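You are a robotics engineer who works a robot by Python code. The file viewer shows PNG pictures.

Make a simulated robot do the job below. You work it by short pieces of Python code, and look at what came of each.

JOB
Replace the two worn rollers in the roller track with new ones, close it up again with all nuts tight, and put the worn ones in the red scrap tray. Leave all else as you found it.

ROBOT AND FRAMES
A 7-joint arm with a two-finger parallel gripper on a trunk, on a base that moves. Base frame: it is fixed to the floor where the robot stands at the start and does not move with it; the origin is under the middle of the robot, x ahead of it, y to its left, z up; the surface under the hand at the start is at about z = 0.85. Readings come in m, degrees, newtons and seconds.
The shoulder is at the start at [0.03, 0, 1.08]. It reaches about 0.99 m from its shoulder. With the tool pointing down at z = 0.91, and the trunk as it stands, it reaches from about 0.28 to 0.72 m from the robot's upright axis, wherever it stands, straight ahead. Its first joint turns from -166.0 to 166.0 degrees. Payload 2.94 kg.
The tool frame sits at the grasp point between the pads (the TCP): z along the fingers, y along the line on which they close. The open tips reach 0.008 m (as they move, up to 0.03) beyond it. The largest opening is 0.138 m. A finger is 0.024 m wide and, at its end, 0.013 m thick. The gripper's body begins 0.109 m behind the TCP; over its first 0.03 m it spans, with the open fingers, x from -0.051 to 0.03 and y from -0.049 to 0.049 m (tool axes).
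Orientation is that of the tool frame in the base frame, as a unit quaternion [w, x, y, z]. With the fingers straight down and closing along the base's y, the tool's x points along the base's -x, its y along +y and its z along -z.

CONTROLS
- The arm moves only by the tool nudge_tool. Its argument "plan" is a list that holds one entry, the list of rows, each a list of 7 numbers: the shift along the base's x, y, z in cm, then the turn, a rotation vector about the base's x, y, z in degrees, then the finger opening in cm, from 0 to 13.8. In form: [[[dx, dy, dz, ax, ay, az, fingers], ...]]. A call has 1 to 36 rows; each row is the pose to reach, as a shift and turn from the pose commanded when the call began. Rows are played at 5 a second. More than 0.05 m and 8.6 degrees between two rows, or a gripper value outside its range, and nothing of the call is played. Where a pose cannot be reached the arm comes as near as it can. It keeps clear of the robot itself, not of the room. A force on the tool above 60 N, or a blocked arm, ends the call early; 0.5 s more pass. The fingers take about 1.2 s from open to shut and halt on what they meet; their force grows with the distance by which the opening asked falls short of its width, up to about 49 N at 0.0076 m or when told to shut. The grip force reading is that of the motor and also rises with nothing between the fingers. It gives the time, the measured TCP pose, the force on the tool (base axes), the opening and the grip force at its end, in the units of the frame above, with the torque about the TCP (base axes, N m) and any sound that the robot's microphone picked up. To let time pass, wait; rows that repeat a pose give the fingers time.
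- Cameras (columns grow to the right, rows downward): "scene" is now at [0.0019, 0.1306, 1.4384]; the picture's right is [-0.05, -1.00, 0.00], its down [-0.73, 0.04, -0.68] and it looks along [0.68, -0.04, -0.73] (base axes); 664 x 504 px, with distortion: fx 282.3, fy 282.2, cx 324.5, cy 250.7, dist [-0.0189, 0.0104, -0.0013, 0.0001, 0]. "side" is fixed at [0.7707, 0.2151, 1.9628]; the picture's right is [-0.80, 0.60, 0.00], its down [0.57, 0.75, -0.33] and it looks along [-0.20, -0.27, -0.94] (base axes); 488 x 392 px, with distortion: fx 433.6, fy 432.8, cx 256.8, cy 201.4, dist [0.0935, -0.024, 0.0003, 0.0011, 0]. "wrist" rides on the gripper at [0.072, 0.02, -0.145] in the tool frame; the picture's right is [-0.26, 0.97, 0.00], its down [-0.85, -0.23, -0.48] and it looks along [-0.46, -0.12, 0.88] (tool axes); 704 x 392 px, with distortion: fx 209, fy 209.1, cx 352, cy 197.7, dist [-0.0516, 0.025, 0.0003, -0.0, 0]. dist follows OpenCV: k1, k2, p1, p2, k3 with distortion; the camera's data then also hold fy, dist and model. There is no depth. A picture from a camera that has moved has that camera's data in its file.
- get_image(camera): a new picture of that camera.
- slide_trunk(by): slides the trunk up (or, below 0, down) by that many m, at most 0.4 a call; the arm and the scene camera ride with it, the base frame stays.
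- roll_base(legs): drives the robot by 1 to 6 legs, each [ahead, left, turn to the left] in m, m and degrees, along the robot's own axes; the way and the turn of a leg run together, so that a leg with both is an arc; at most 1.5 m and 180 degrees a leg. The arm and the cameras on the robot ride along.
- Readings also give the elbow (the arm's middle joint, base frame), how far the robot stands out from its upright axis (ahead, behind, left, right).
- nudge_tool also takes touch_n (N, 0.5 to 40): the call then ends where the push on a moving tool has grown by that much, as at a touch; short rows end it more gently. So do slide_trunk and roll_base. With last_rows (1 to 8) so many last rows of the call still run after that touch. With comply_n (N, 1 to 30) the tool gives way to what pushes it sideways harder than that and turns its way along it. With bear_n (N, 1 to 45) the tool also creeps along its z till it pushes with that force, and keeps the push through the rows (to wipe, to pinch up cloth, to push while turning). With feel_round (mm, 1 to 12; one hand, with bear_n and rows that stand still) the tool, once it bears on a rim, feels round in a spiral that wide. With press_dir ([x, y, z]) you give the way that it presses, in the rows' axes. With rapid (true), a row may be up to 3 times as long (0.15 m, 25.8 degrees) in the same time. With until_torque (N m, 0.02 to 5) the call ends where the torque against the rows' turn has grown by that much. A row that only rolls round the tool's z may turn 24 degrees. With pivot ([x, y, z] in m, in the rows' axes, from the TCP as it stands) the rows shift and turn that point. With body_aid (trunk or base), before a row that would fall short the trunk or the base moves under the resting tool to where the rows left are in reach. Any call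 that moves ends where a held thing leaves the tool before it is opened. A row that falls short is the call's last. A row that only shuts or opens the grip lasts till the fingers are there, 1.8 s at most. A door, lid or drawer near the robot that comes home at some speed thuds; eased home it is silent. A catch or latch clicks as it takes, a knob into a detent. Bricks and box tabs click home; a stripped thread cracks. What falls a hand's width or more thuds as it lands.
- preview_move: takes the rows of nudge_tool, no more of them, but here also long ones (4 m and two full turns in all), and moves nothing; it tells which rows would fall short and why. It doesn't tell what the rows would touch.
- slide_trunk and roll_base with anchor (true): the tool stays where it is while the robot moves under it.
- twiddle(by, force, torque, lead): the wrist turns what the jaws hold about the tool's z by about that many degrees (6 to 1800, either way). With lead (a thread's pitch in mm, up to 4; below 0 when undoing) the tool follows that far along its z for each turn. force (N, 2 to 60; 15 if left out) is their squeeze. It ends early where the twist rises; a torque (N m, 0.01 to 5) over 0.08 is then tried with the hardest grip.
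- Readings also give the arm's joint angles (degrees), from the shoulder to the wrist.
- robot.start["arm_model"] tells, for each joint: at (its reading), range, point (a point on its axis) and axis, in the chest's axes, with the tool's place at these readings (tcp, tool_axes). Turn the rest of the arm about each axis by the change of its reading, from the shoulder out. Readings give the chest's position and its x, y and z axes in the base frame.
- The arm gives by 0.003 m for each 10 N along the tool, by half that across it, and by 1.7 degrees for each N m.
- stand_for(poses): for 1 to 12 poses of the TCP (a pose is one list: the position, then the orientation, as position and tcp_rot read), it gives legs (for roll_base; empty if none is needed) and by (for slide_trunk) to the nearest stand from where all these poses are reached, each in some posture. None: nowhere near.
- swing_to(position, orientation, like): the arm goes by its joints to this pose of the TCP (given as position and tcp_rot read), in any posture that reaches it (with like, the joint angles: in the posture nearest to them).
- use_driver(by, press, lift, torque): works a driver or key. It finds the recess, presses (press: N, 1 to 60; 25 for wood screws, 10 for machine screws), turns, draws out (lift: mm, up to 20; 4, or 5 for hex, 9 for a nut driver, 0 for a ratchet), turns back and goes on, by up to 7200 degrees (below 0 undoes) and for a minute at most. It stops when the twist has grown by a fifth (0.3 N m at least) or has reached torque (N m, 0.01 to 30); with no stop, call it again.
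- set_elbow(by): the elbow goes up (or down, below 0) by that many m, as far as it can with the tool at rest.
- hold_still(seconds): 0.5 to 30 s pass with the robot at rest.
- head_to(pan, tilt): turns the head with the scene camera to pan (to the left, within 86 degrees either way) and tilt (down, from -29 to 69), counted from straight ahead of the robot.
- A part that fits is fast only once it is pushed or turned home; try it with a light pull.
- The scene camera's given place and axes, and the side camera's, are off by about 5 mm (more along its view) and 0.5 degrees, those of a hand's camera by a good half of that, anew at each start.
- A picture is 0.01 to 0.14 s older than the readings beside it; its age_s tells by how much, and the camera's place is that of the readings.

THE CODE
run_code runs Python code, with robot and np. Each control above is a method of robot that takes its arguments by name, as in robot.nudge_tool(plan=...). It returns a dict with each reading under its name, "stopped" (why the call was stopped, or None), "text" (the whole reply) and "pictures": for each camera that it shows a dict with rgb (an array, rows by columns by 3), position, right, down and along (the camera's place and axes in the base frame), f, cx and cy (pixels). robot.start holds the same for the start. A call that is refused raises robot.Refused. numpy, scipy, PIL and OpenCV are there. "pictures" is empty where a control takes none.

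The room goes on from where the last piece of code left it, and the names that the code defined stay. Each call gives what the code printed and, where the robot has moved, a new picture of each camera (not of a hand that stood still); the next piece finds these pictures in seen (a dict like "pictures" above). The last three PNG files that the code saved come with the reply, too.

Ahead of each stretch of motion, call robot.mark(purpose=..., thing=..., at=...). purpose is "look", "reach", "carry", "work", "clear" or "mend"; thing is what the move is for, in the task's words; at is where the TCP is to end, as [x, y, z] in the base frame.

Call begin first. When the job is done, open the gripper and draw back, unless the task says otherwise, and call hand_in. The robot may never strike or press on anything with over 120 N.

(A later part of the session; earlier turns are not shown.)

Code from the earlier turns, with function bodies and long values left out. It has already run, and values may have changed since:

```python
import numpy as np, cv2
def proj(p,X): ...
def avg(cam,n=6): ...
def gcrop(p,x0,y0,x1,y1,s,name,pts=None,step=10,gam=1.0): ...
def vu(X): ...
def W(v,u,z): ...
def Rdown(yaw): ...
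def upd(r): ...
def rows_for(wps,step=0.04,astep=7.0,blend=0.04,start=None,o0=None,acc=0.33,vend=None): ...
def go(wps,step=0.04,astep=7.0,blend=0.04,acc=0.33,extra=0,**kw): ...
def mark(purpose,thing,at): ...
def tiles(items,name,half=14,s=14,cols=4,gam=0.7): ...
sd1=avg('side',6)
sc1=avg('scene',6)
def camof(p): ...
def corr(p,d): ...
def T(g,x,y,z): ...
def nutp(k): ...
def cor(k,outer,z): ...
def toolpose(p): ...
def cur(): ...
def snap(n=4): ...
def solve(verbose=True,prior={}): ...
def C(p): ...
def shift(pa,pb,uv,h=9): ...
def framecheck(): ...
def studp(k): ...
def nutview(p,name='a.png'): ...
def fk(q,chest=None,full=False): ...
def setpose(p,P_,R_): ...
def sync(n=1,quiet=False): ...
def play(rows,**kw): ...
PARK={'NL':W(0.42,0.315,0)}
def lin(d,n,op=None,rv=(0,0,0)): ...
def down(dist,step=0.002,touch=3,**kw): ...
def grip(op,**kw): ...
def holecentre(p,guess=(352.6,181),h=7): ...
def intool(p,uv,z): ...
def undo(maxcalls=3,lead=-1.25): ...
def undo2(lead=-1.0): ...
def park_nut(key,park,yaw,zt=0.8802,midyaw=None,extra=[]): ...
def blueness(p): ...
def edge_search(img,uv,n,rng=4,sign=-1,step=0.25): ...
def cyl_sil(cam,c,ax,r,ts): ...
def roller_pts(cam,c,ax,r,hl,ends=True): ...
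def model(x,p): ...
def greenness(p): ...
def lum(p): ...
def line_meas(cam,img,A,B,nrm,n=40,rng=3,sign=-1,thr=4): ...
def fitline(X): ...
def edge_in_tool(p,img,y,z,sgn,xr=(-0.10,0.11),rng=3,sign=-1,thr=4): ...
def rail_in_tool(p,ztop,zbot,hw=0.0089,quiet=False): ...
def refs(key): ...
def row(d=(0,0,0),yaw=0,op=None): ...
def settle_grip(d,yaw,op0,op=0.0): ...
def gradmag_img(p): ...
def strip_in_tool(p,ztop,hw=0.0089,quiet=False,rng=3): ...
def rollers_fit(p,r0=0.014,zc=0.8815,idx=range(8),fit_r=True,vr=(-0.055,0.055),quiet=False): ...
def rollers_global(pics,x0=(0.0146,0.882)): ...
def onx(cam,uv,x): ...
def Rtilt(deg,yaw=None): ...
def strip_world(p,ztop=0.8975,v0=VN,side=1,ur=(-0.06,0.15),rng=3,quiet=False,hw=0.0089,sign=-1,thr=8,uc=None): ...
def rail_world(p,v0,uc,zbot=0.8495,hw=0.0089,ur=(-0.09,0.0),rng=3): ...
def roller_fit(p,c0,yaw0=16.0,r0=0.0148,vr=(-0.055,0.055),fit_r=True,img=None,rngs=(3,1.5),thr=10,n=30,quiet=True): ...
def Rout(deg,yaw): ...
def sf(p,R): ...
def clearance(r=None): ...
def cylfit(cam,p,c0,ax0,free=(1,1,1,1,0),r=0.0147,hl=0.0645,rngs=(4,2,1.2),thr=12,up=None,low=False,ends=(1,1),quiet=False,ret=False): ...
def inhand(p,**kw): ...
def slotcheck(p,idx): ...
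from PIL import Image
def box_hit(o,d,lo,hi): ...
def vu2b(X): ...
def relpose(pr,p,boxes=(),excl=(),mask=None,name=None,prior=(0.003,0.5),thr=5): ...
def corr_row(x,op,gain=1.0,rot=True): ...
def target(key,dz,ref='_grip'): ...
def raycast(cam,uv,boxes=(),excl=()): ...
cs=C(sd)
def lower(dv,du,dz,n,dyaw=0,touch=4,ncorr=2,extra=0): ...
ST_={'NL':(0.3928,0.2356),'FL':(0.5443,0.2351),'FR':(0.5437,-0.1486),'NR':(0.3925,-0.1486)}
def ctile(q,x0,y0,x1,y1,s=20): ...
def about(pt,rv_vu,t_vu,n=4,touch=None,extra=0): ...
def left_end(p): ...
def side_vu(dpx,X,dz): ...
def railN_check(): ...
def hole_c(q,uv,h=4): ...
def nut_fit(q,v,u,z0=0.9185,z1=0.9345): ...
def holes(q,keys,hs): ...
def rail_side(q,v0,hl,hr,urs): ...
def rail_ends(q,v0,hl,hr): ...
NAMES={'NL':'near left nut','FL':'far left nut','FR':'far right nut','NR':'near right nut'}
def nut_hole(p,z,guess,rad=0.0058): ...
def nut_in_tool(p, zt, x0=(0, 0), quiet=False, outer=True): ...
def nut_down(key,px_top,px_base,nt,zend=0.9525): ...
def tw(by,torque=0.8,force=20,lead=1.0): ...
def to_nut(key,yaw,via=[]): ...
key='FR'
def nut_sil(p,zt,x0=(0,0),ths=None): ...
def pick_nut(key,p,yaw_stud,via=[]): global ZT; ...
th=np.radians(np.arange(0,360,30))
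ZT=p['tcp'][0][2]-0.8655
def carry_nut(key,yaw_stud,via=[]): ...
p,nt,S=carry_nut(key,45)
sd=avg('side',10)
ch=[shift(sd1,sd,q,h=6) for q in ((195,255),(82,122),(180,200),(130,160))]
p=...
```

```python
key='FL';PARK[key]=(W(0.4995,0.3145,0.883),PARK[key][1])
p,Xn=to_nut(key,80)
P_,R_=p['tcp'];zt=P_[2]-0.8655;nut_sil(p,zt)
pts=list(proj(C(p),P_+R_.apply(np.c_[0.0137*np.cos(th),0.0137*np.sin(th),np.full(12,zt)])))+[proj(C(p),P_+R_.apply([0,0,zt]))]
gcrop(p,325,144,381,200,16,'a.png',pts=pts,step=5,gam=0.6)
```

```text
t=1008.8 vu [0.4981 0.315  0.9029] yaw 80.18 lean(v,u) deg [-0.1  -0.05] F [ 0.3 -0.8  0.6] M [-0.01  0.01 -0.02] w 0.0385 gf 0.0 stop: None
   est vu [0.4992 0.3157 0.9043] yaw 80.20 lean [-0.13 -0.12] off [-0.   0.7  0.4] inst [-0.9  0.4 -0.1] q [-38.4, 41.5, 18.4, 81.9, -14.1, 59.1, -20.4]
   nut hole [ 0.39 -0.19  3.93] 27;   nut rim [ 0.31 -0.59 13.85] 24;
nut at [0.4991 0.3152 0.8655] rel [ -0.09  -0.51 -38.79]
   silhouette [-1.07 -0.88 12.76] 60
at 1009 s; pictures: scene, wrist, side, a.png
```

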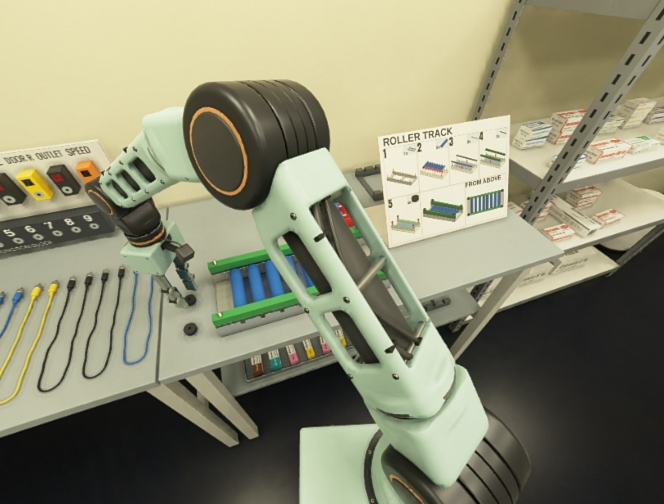

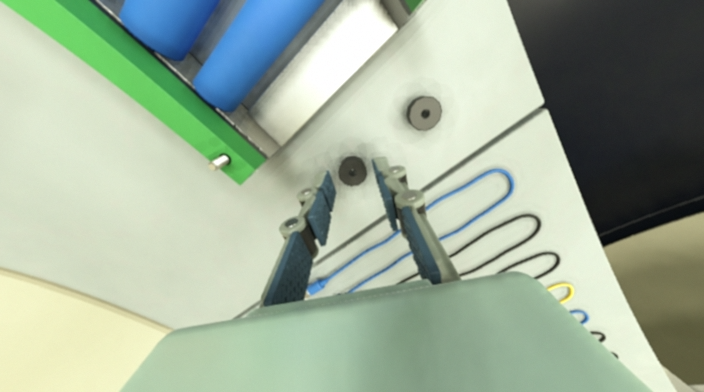

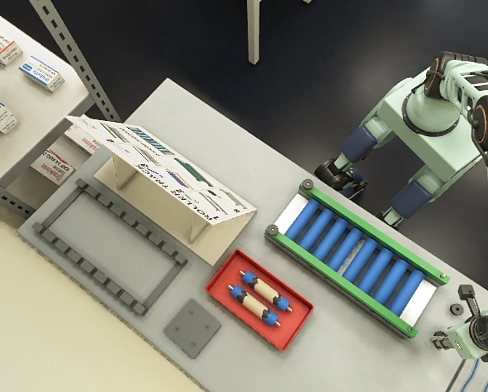

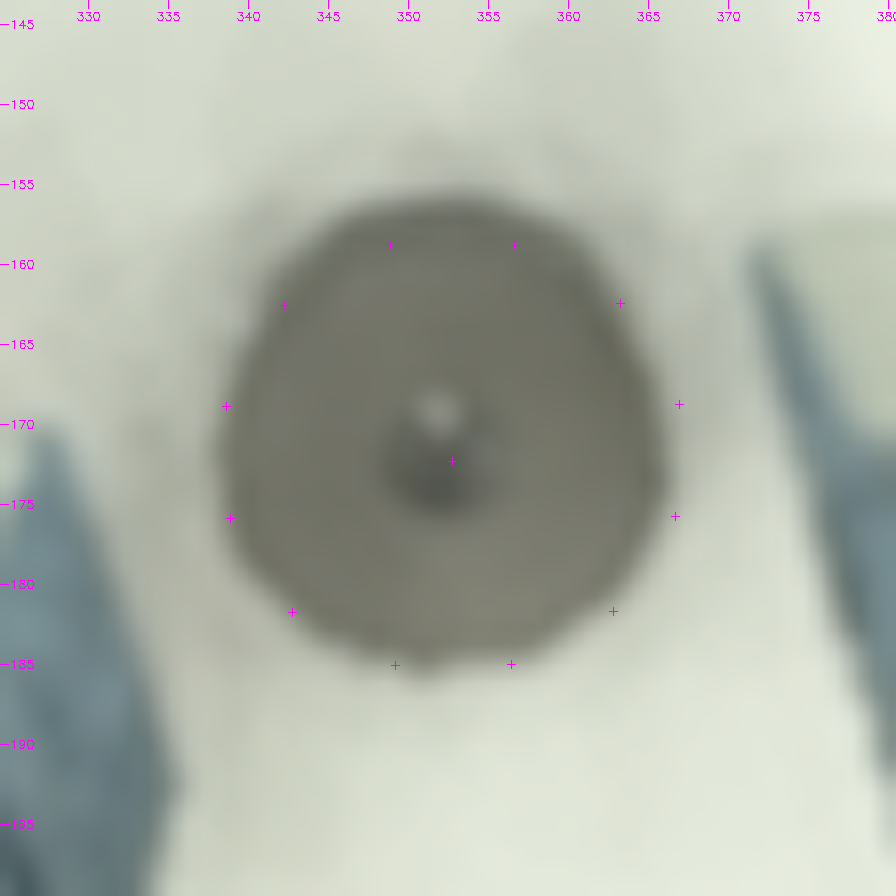

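```python
def pick_nut(key,p):
    global ZT
    B=np.array([0.00133,0.00035])
    P_,R_=cur();zt=P_[2]-0.8655;nt=nut_sil(p,zt)+B;d=P_+R_.apply([nt[0],nt[1],zt])-(P_+R_.apply([0,0,0.0172]))
    rows=[]
    for f in (0.1,0.3,0.55,0.78,0.93,1,1):
        g_=min(1,f*2);rows.append([float(d[0]*g_*70),float(d[1]*g_*70),float(d[2]*f*100),0,0,0,3.8-0.3*f])
    r=play(rows,touch_n=5);assert r['stopped'] is None
    p=snap(10);nt=nut_sil(p,p['tcp'][0][2]-0.8655)+B;print('   centred to',(nt*1e3).round(2))
    if abs(nt[0])>0.0008:
        t=cur()[1].apply([nt[0]*0.8,0,0])*100;t=[float(t[0]),float(t[1]),0];r=play([[*t,0,0,0,3.4],[*t,0,0,0,3.4],[*t,0,0,0,0],[*t,0,0,0,0]])
    else: r=play([[0,0,0,0,0,0,0]]*2)
    p=snap(10);ZT=p['tcp'][0][2]-0.8655;nt=nut_in_tool(p,ZT);assert 0.025<r['width']<0.030
    nutview(p,'b.png');return p,nt
p,nt=pick_nut(key,p)
if abs(nt[0])<0.0015: p,nt,S=carry_nut(key,90)
```

```text
silhouette [-1.07 -0.88 12.76] 60
 t=1010.4 vu [0.4994 0.3152 0.8828] yaw 80.02 lean(v,u) deg [-0.27 -0.24] F [-0.3 -0.3 -0.2] M [-0.01 -0.05  0.01] w 0.0355 gf 0.0 stop: None
   est vu [0.4993 0.3153 0.8829] yaw 80.07 lean [-0.2  -0.25] off [-0.1  0.6  0.6] inst [-0.2  0.2  1.4] q [-38.7, 43.2, 17.9, 82.7, -14.7, 56.7, -19.9]
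   silhouette [-1.01 -1.22 12.75] 60
   centred to [ 0.32 -0.87]
 t=1011.4 vu [0.4999 0.3157 0.883 ] yaw 80.02 lean(v,u) deg [-0.27 -0.24] F [-0.8  0.4  0.1] M [ 0.02 -0.01  0.02] w 0.0261 gf 48.7 stop: None
   est vu [0.5001 0.3149 0.8827] yaw 80.12 lean [-0.2  -0.24] off [-0.2  0.8  0.9] inst [-0.6  1.6  1.7] q [-38.6, 43.3, 17.9, 82.6, -14.7, 56.7, -20.0]
   > mean force: [0.06, 0.09, 0.04]
   nut hole [0.5  0.61 3.9 ] 23;   nut rim [ 0.66  0.04 13.85] 24;
 t=1014.2 vu [0.5439 0.2356 1.0073] yaw 90.00 lean(v,u) deg [0.2  0.11] F [-0.3  1.  -0.1] M [0.02 0.01 0.04] w 0.0261 gf 48.9 stop: None
   est vu [0.5442 0.235  1.0069] yaw 89.99 lean [0.23 0.07] off [-0.3  0.9  1. ] inst [-0.7  1.   1.4] q [-27.8, 35.1, 21.0, 75.5, -12.6, 71.4, -40.7]
   nut hole [0.31 0.1  3.25] 33;   nut rim [ 0.76  0.1  13.85] 24;
[[352.78 160.22]
 [352.76 156.13]]
at 1014 s; pictures: scene, wrist, side, b.png, a.png
```

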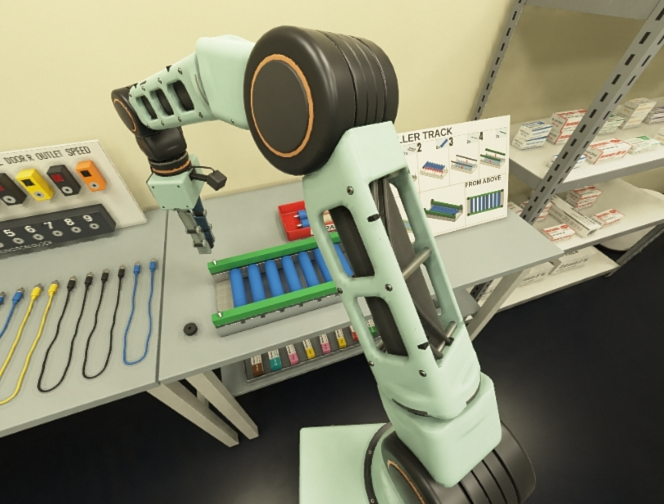

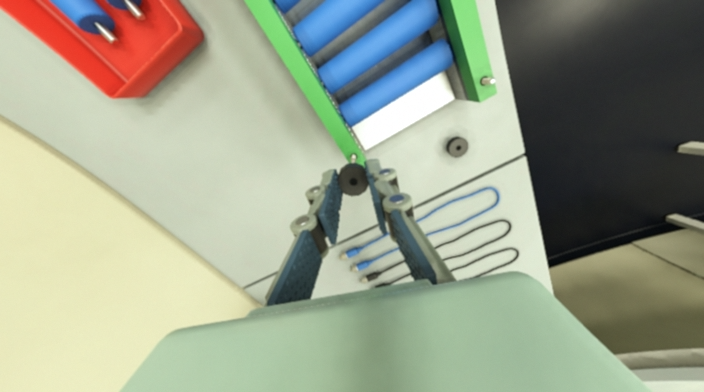

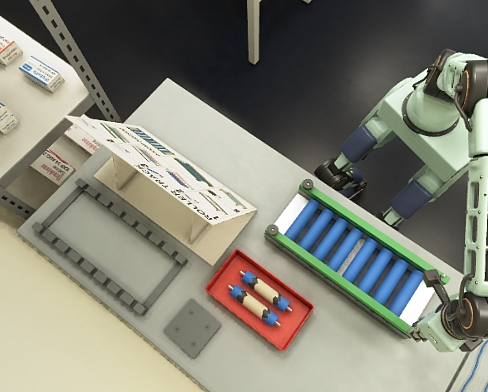

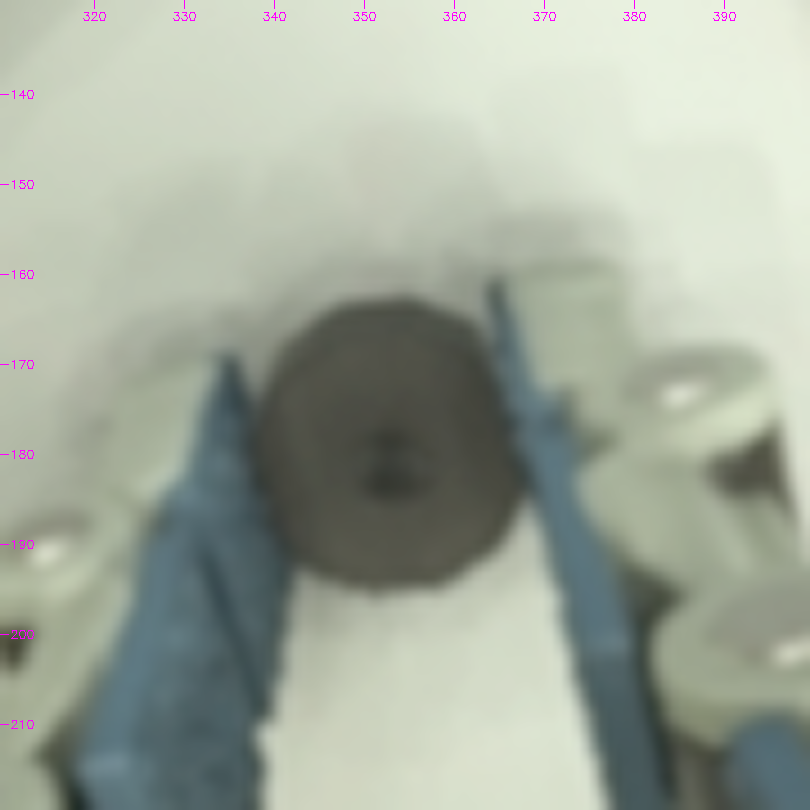

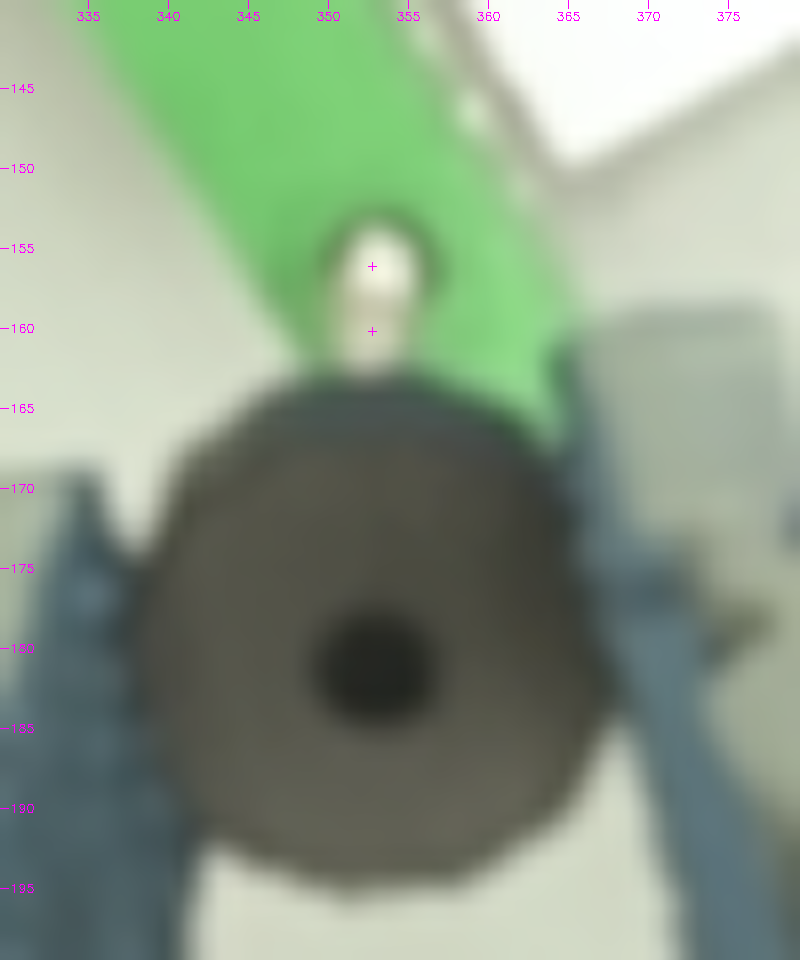

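```python
r=nut_down(key,(352.9,160.2),(353.0,156.1),(0.0005,0.0001))
p=snap(10);nutview(p,'b.png');print('nut bottom',cur()[0][2]-ZT-0.016)
if cur()[0][2]-ZT-0.016<0.926:
    mark('work',NAMES[key],S+[0,0,0.9515])
    r,p=tw(1800);nutview(p)
```

```text
stud [0.5441 0.2352 0.9258] shift [0.03 0.54 0.  ]
 t=1017.9 vu [0.5435 0.2361 0.9557] yaw 90.00 lean(v,u) deg [0.26 0.01] F [ 0.4  0.1 -0.1] M [-0.01  0.03  0.01] w 0.0261 gf 48.6 stop: stopped in row 14: the force on the tool changed by as much as was asked; the commanded pose now lies on the row's line, as far along as the tool got
   est vu [0.5436 0.2361 0.957 ] yaw 89.96 lean [0.21 0.02] off [-0.3  0.8  0.7] inst [-0.4  0.6 -0.1] q [-28.1, 37.7, 20.3, 79.6, -13.6, 64.9, -39.7]
nut bottom 0.9237268514759985
 t=1083.7 vu [0.5445 0.2365 0.9518] yaw -140.38 lean(v,u) deg [-0.07 -0.69] F [ 0.4 -0.1  0. ] M [-0.01 -0.02  0.  ] w 0.0387 gf 0.1 stop: None
   est vu [0.5446 0.2355 0.9539] yaw -140.43 lean [-0.05 -0.69] off [-0.2  1.2  0.5] inst [ 0.   2.4 -0.2] q [-58.2, 39.4, -26.6, 79.0, 17.4, 66.0, 170.2]
['fingers rolled: 1310.0']
at 1084 s; pictures: scene, wrist, side, b.png, a.png
```

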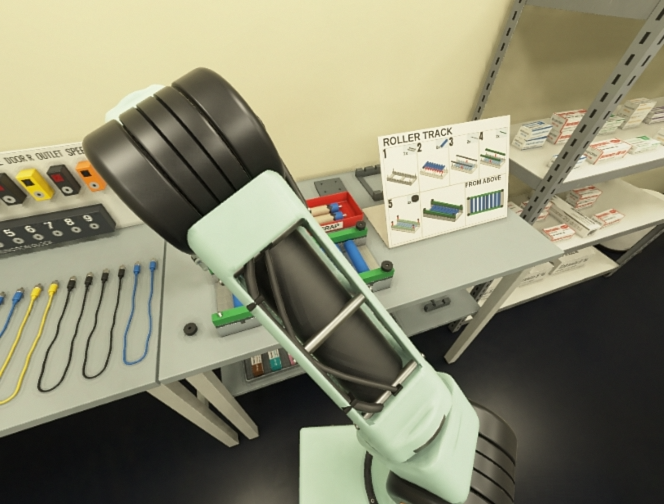

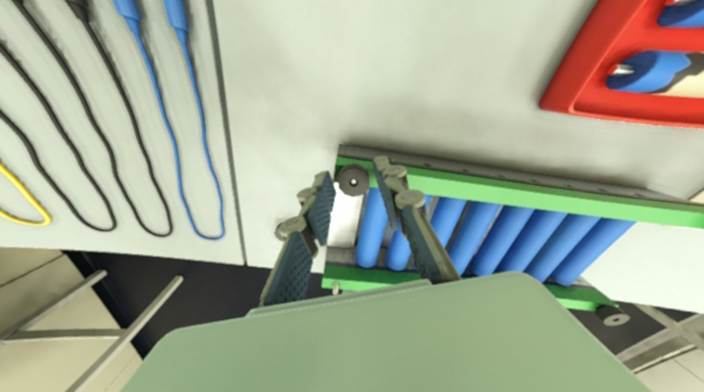

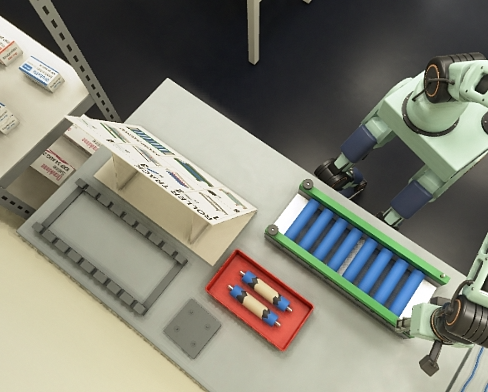

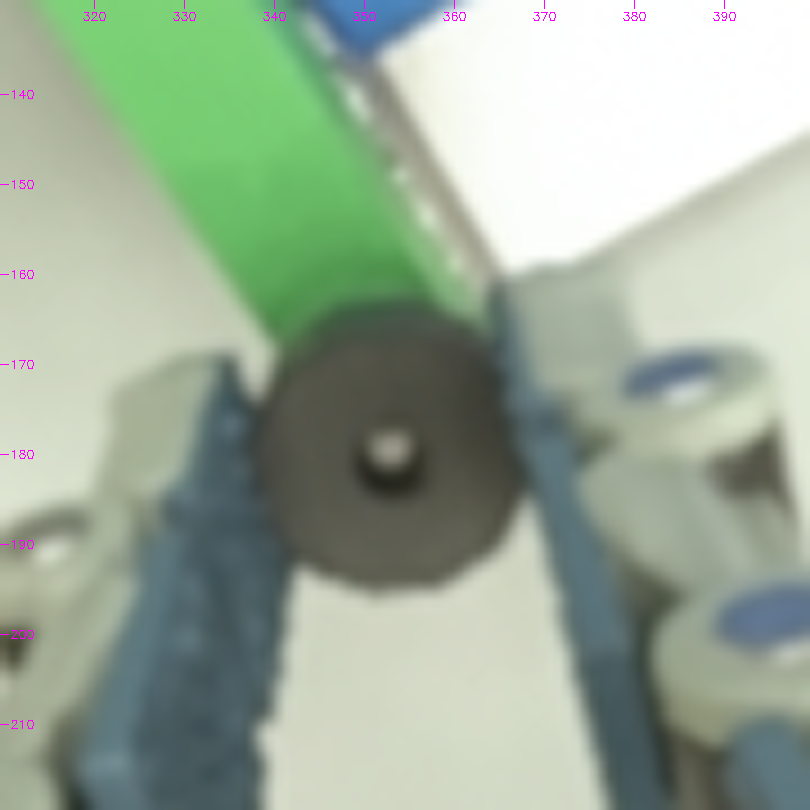

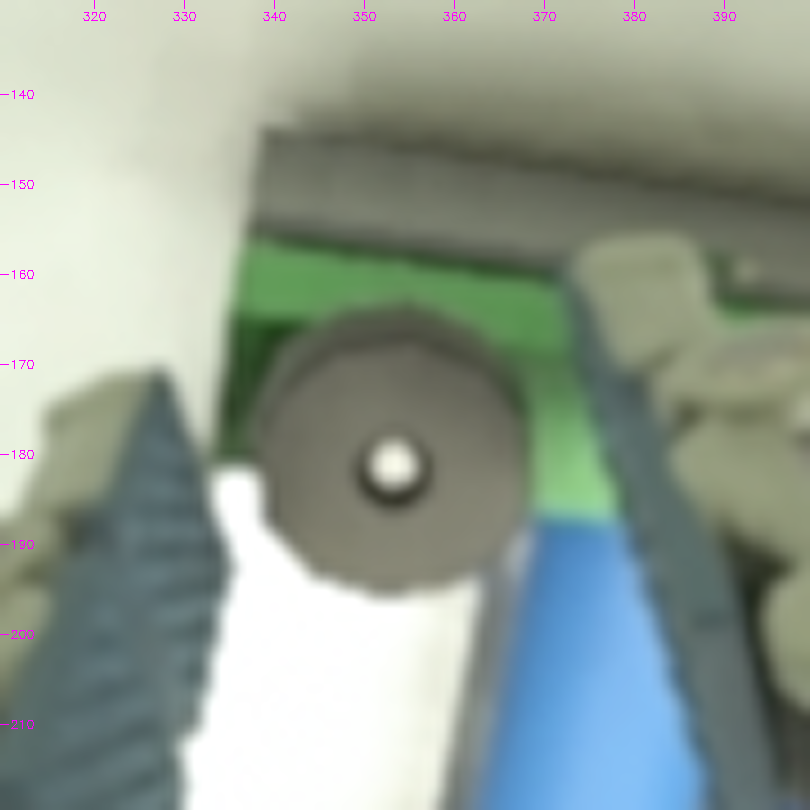

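```python
r,p=tw(720);nutview(p)
```

```text
t=1112.0 vu [0.5445 0.2354 0.9533] yaw 16.80 lean(v,u) deg [ 0.2  -0.26] F [ 0.9  0.5 -0.6] M [ 0.02 -0.01  0.  ] w 0.0395 gf 0.0 stop: the twist at the wrist rose to the torque asked for
   est vu [0.5439 0.2361 0.953 ] yaw 16.80 lean [ 0.13 -0.24] off [-0.1  1.1  0.5] inst [0.4 0.7 0.7] q [-36.3, 36.8, 7.6, 79.7, -5.3, 63.8, 28.0]
['fingers rolled: 183.0', 'stopped: the twist at the wrist rose to the torque asked for']
at 1112 s; pictures: scene, wrist, side, a.png
```

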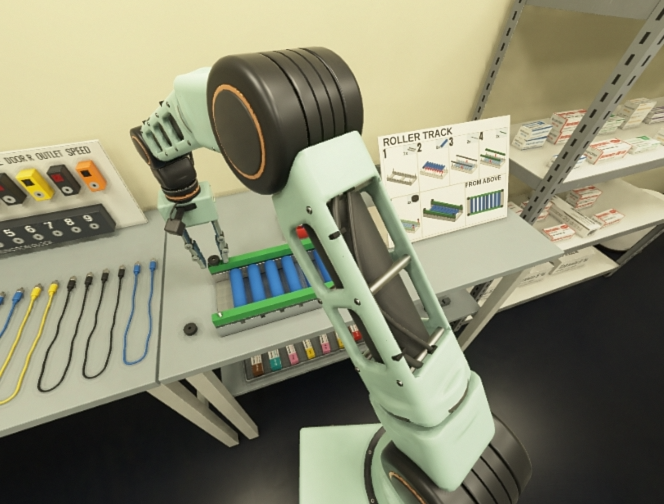

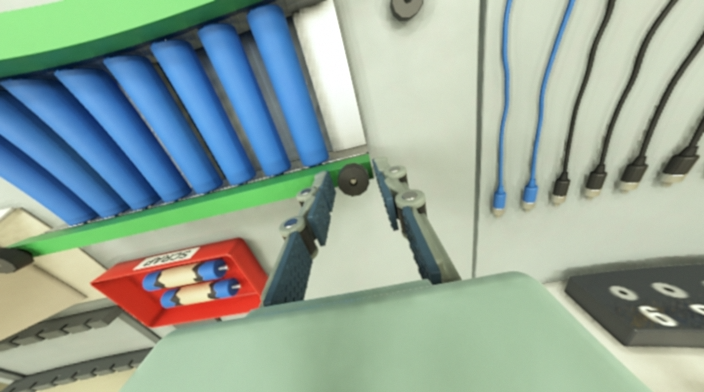

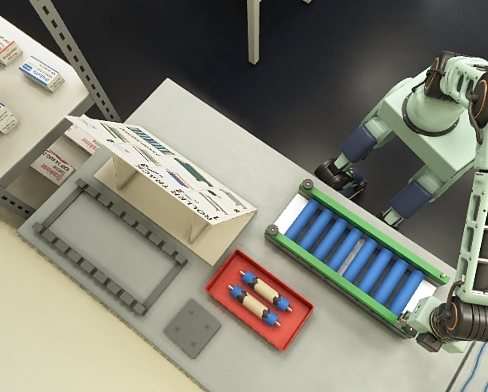

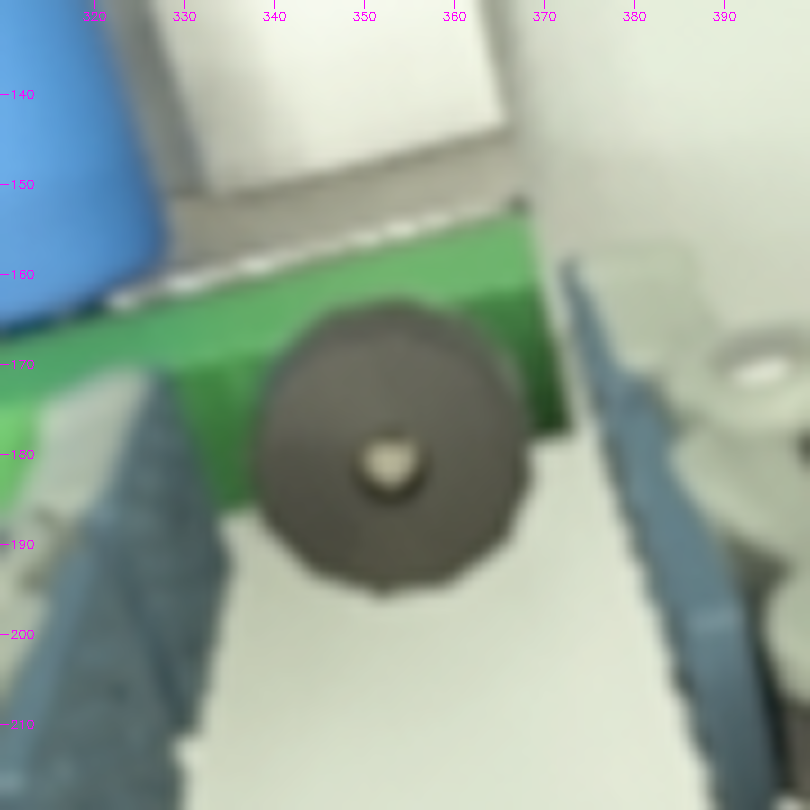

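```python
key='NL';PARK[key]=(W(0.4198,0.3150,0.883),PARK[key][1])
p,Xn=to_nut(key,90)
if np.linalg.norm((Xn-cur()[0])[:2])<0.004:
    p,nt=pick_nut(key,p)
    if abs(nt[0])<0.0015: p,nt,S=carry_nut(key,100)
```

```text
t=1115.1 vu [0.42   0.3147 0.9053] yaw 90.32 lean(v,u) deg [0. 0.] F [0.3 0.4 0.2] M [ 0.01 -0.01 -0.01] w 0.038 gf 0.0 stop: None
   est vu [0.42   0.3143 0.9052] yaw 90.20 lean [-0.06 -0.  ] off [-0.2  1.2  0.7] inst [-0.5  1.4  1.3] q [-37.3, 33.1, 23.9, 98.1, -16.2, 52.3, -22.4]
   nut hole [-0.97  1.39  3.25] 33;   nut rim [-0.57  1.38 13.85] 24;
nut at [0.4189 0.3156 0.8655] rel [ -1.11   1.31 -39.72]
   silhouette [-1.8   0.76 12.83] 60
 t=1116.7 vu [0.4197 0.314  0.8816] yaw 90.32 lean(v,u) deg [0. 0.] F [ 1.3 -0.9 -0.8] M [0.   0.01 0.  ] w 0.0357 gf 0.0 stop: None
   est vu [0.4199 0.315  0.8821] yaw 90.23 lean [-0.03 -0.04] off [-0.1  1.   0.6] inst [0.1 0.6 0.3] q [-38.0, 35.2, 23.1, 98.9, -17.3, 49.5, -21.5]
   silhouette [-0.79  0.23 12.71] 60
   centred to [0.54 0.58]
 t=1117.7 vu [0.4193 0.314  0.8815] yaw 90.32 lean(v,u) deg [0. 0.] F [-0.5  0.3  0.7] M [-0.01 -0.01  0.03] w 0.0259 gf 48.7 stop: None
   est vu [0.4201 0.3152 0.882 ] yaw 90.23 lean [0.01 0.  ] off [-0.2  0.8  0.5] inst [-0.6  0.3  0.1] q [-38.0, 35.2, 23.1, 98.9, -17.3, 49.4, -21.5]
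   > mean force: [0.07, 0.01, 0.01]
   nut hole [0.05 0.35 3.86] 32;   nut rim [-0.12  0.01 13.85] 24;
 t=1120.4 vu [0.3909 0.2356 1.0071] yaw 99.82 lean(v,u) deg [-0.19 -0.13] F [-0.2 -0.5  0.7] M [0.03 0.02 0.01] w 0.0259 gf 48.7 stop: None
   est vu [0.3915 0.2353 1.0077] yaw 99.81 lean [-0.16 -0.19] off [-0.3  0.9  0.4] inst [-0.5  1.2  0.1] q [-25.4, 15.1, 28.3, 106.0, -8.2, 61.1, -42.9]
   nut hole [-0.28  0.    3.32] 33;   nut rim [-0.05  0.   13.85] 24;
[[351.55 161.05]
 [351.55 157.03]]
at 1120 s; pictures: scene, wrist, side, b.png, a.png
```

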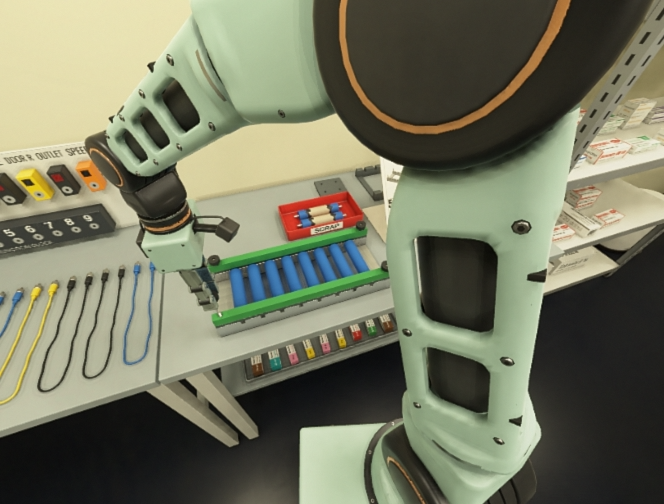

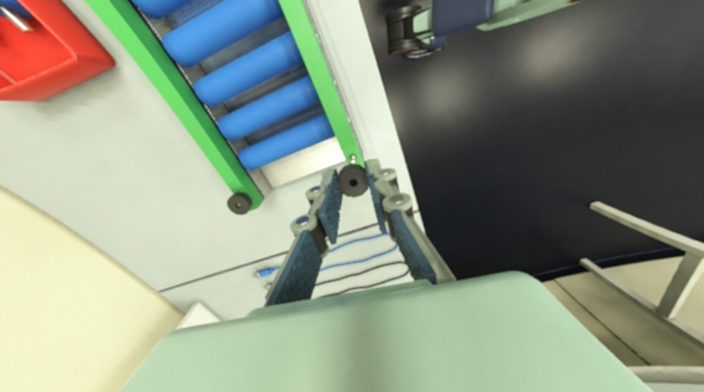

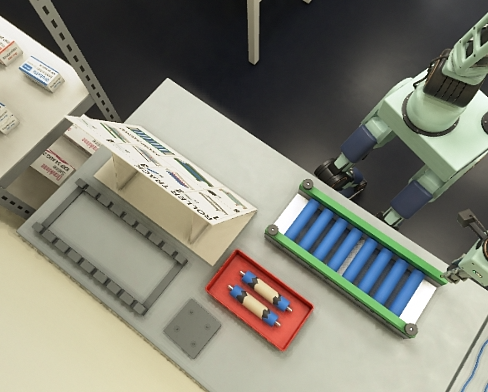

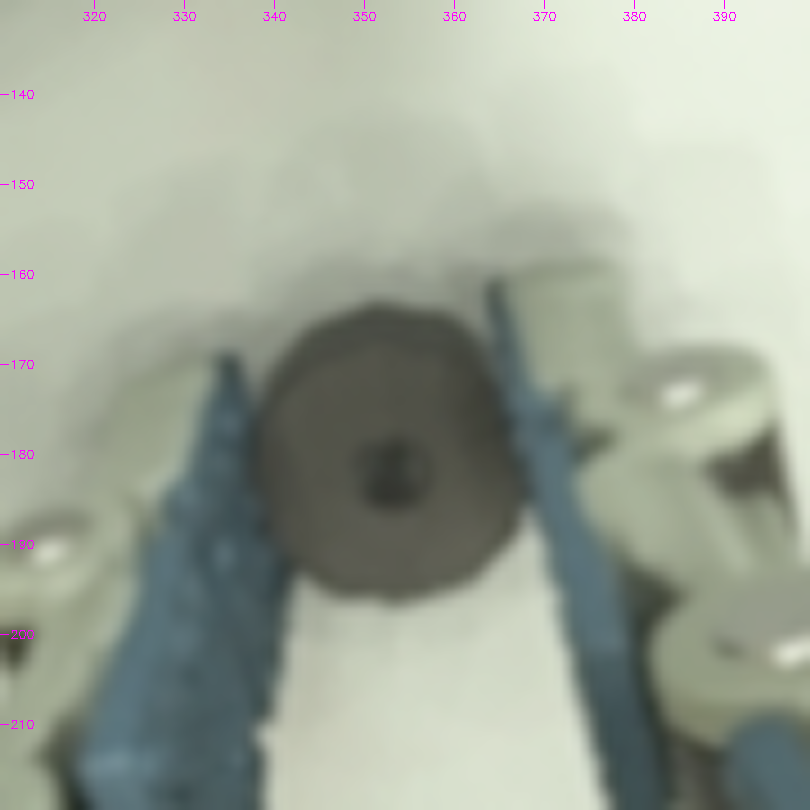

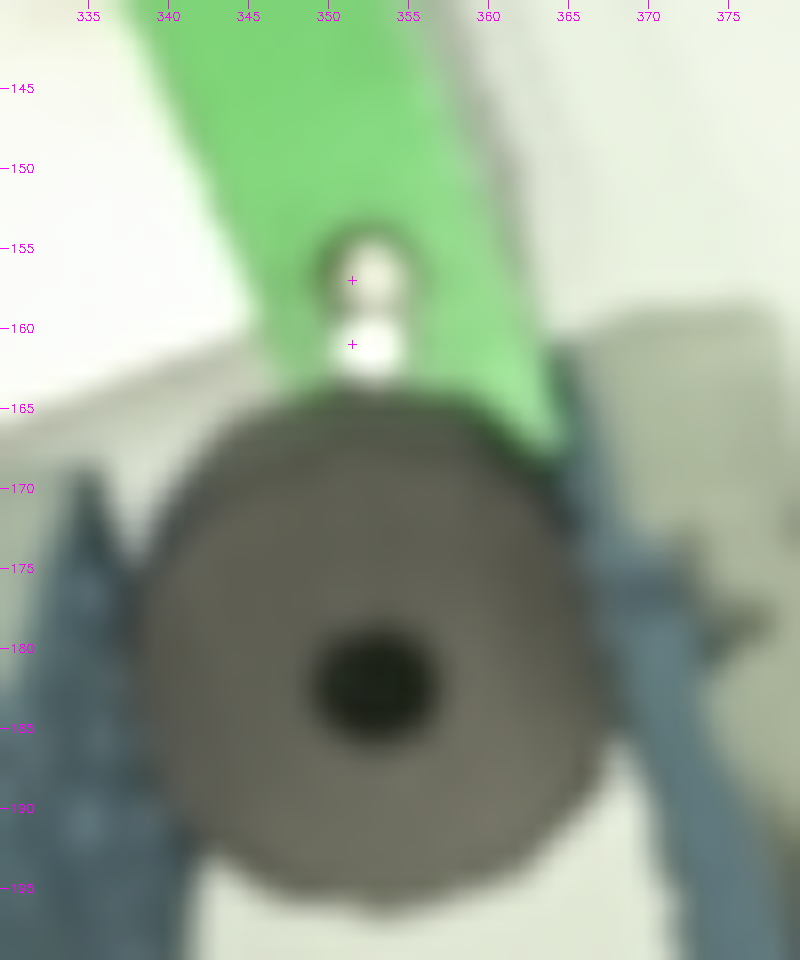

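```python
r=nut_down(key,(352.5,161.1),(352.5,156.9),(-0.00015,0.0))
p=snap(10);nutview(p,'b.png');print('nut bottom',cur()[0][2]-ZT-0.016)
if cur()[0][2]-ZT-0.016<0.926:
    mark('work',NAMES[key],S+[0,0,0.9515])
    r,p=tw(1800);nutview(p)
```

```text
stud [0.3918 0.2359 0.9258] shift [0.38 0.63 0.  ]
 t=1124.2 vu [0.392  0.2364 0.9541] yaw 99.82 lean(v,u) deg [-0.13 -0.22] F [-0.2  0.8  0.1] M [ 0.03 -0.02  0.02] w 0.0259 gf 48.6 stop: stopped in row 14: the force on the tool changed by as much as was asked; the commanded pose now lies on the row's line, as far along as the tool got
   est vu [0.3918 0.2362 0.9546] yaw 99.81 lean [-0.09 -0.18] off [-0.1  1.   0.5] inst [0.3 1.1 0.7] q [-26.7, 19.4, 27.3, 110.1, -11.1, 53.2, -40.4]
nut bottom 0.9220478216837579
 t=1190.6 vu [0.3906 0.2354 0.9521] yaw -111.35 lean(v,u) deg [0.15 0.65] F [-0.1  0.1  0.4] M [ 0.04 -0.02 -0.02] w 0.0389 gf 0.1 stop: None
   est vu [0.3915 0.2358 0.9523] yaw -111.33 lean [0.14 0.67] off [-0.2  0.8  0.6] inst [-0.5  0.4  1.1] q [-55.5, 17.5, -7.2, 110.9, 3.4, 51.3, 157.9]
['fingers rolled: 1290.0']
at 1191 s; pictures: scene, wrist, side, b.png, a.png
```

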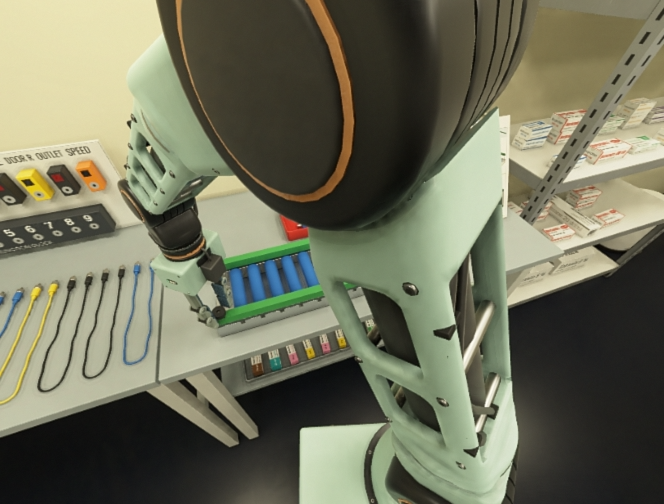

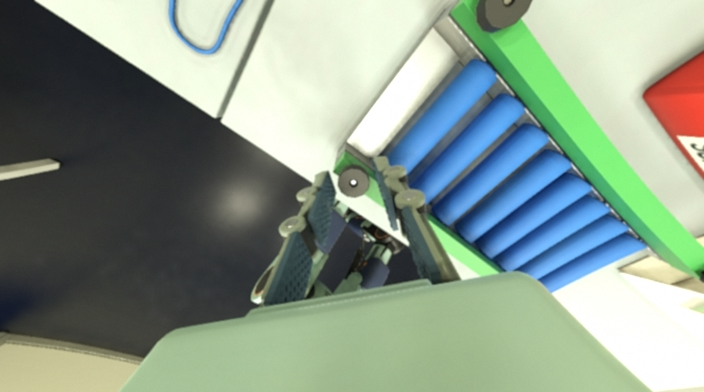

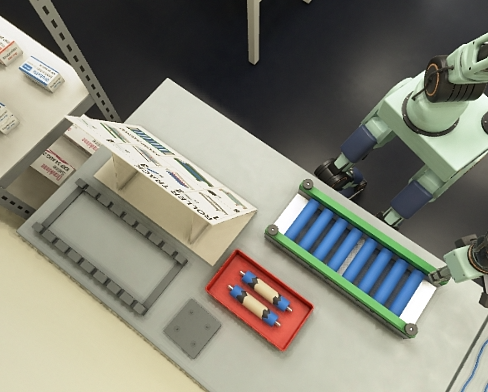

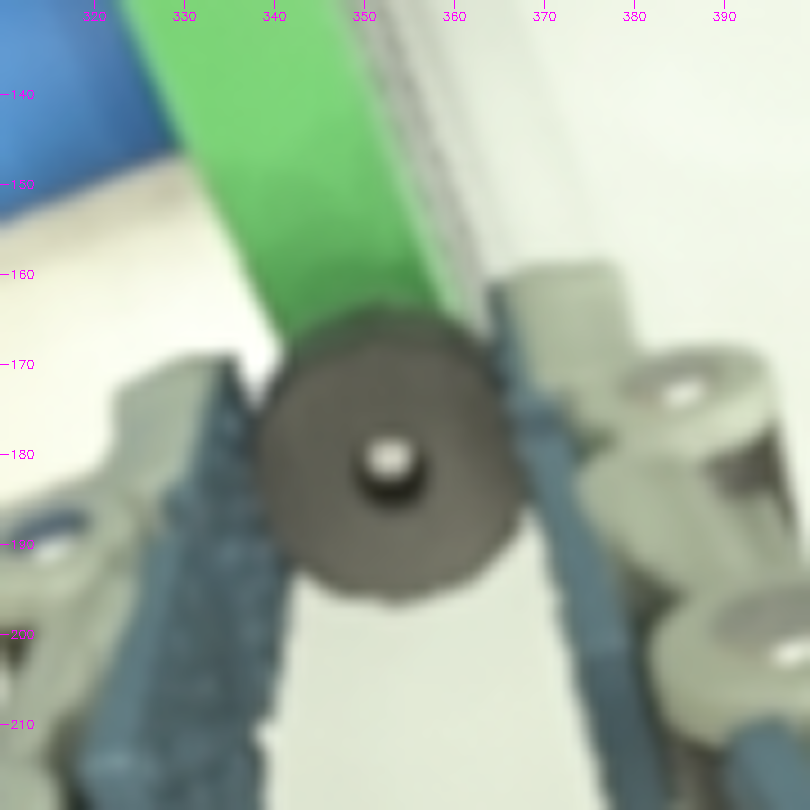

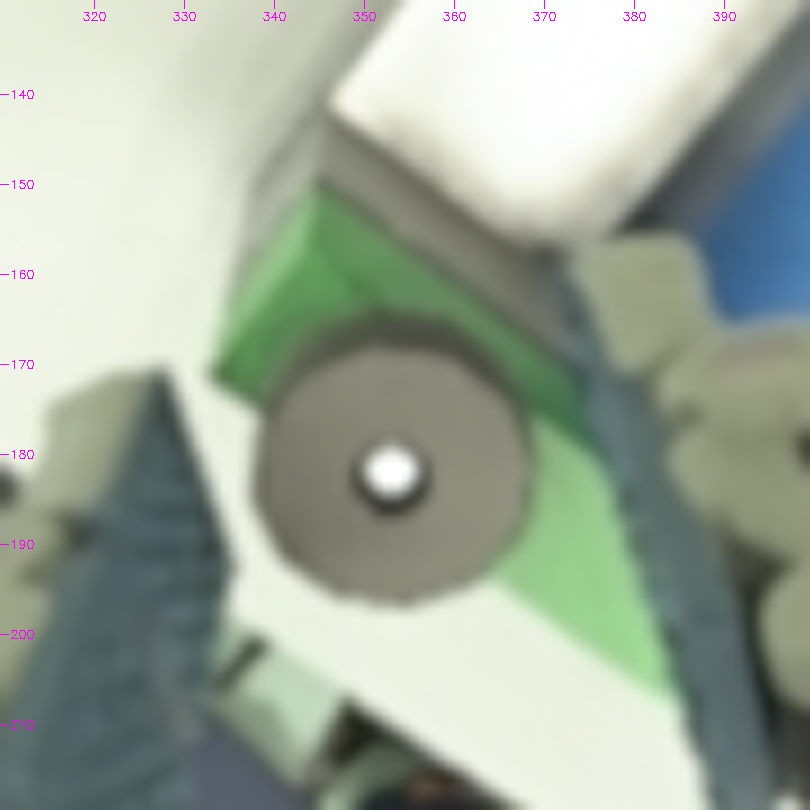

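```python
r,p=tw(720);nutview(p)
sd=avg('side',20)
tiles([(q,proj(cs,W(*ST_[k],0.9265)),[]) for q in (sd1,sd) for k in ST_],'b.png',half=12,s=14,cols=4)
for k in ('FL','FR','NR'):
    c=proj(cs,W(*ST_[k],0.9345));print(k,shift(sd1,sd,c,h=8))
```

```text
t=1227.7 vu [0.3911 0.234  0.9509] yaw 67.57 lean(v,u) deg [-0.18  0.55] F [-0.4 -0.4 -0.6] M [-0.02 -0.01 -0.01] w 0.0389 gf 0.1 stop: the twist at the wrist rose to the torque asked for
   est vu [0.3917 0.2355 0.9504] yaw 67.46 lean [-0.05  0.62] off [-0.3  0.7  0.6] inst [-0.6  0.2  0.7] q [-29.0, 19.0, 23.9, 110.9, -9.0, 51.6, -10.1]
['fingers rolled: 221.0', 'stopped: the twist at the wrist rose to the torque asked for']
FL (array([-0.14, -0.03], dtype=float32), 0.982)
FR (array([ 0.04, -0.13], dtype=float32), 0.983)
NR (array([-0.04, -0.09], dtype=float32), 0.991)
at 1228 s; pictures: scene, wrist, side, a.png, b.png
```

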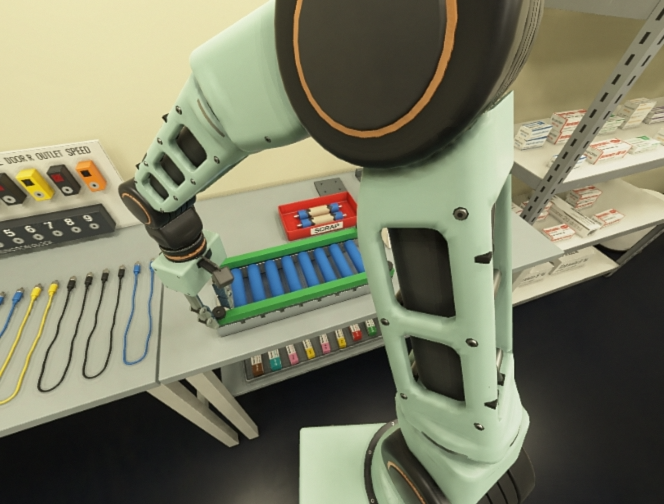

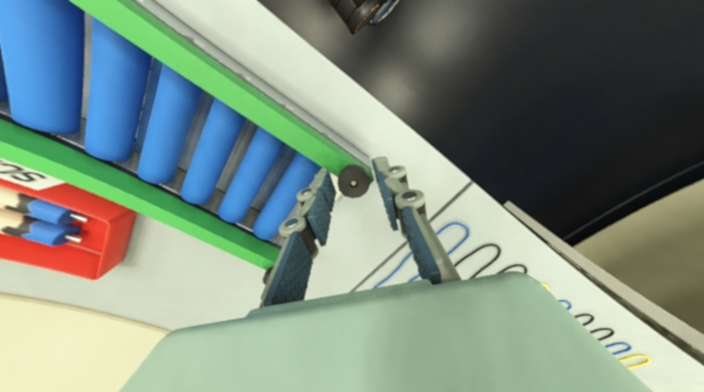

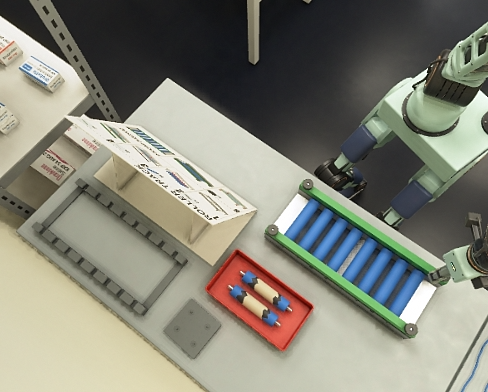

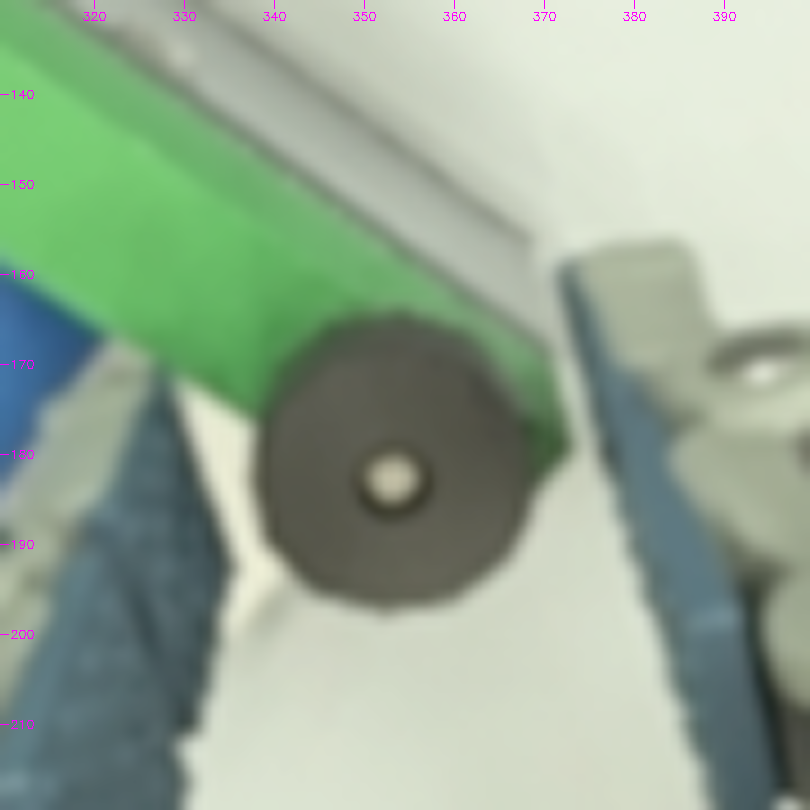

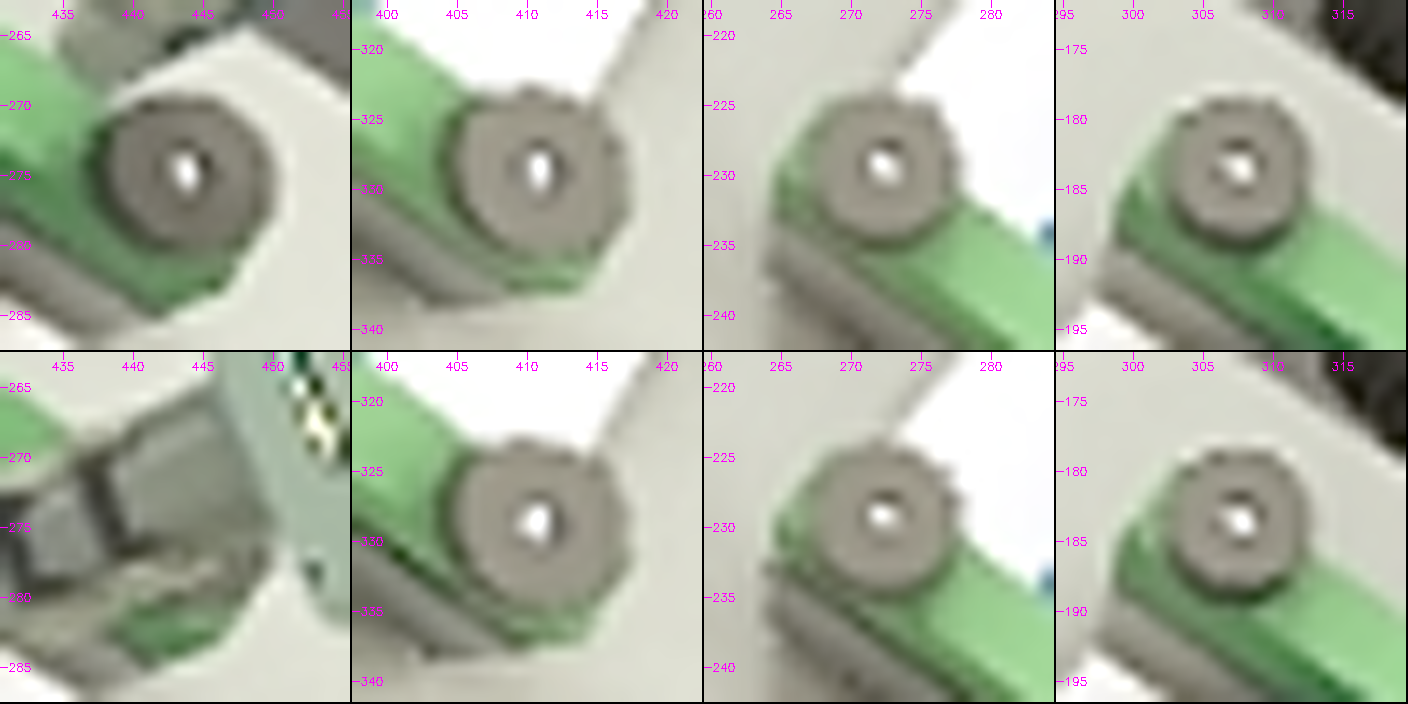

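```python
P_,R_=cur();Pe=W(0.36,0.19,1.10)
mark('clear','roller track',Pe)
r=go([(P_+[0,0,0.06],R_,4.5),(Pe,R_,8.0)],blend=0.03)
sd=avg('side',12);p=snap(8);sc=avg('scene',8)
Image.fromarray(np.hstack([sd1['rgb'],sd['rgb']])).resize((1708,686),Image.BICUBIC).save('a.png')
Image.fromarray(np.hstack([sc1['rgb'],sc['rgb']])).save('b.png')
Image.fromarray(p['rgb']).resize((1408,784),Image.BICUBIC).save('c.png')
print('NL nut',shift(sd1,sd,proj(cs,W(*ST_['NL'],0.9345)),h=6))
for n,q in (('sheet',(180,200)),('sheet top',(82,122)),('tray',(283,348)),('tray2',(210,288)),('rack',(40,230)),('rack2',(140,312)),('plate',(193,352))): print(n,shift(sd1,sd,q,h=6))
rollers_fit(p)
```

```text
t=1231.0 vu [0.3616 0.189  1.0998] yaw 67.57 lean(v,u) deg [0.01 0.72] F [ 0.6 -0.3  0.1] M [-0.01  0.01 -0.01] w 0.0805 gf 0.1 stop: None
   est vu [0.3605 0.1895 1.1002] yaw 67.51 lean [0.   0.75] off [-0.2  0.6  0.7] inst [0.  0.2 1. ] q [4.0, 1.6, 51.0, 105.7, -0.6, 72.9, -20.3]
NL nut (array([-0.05, -0.05], dtype=float32), 0.942)
sheet (array([0., 0.], dtype=float32), 1.0)
sheet top (array([ 0.01, -0.01], dtype=float32), 1.0)
tray (array([ 0.05, -0.02], dtype=float32), 0.996)
tray2 (array([0.01, 0.  ], dtype=float32), 0.999)
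rack (array([-0.15, -0.22], dtype=float32), 0.98)
rack2 (array([-0.3, -0.2], dtype=float32), 0.984)
plate (array([0.03, 0.02], dtype=float32), 0.998)
 roller 0 du 1.06 mm r 14.50 23 25 0.11
 roller 1 du 1.15 mm r 14.57 21 25 0.1
 roller 2 du 0.54 mm r 14.74 24 25 0.14
 roller 3 du 0.01 mm r 14.60 24 25 0.07
 roller 4 du 0.09 mm r 14.51 24 25 0.11
 roller 5 du 0.06 mm r 14.60 24 25 0.07
 roller 6 du -0.29 mm r 14.55 15 25 0.1
 roller 7 du -0.40 mm r 14.37 24 18 0.09
at 1231 s; pictures: scene, wrist, side, a.png, b.png, c.png
```

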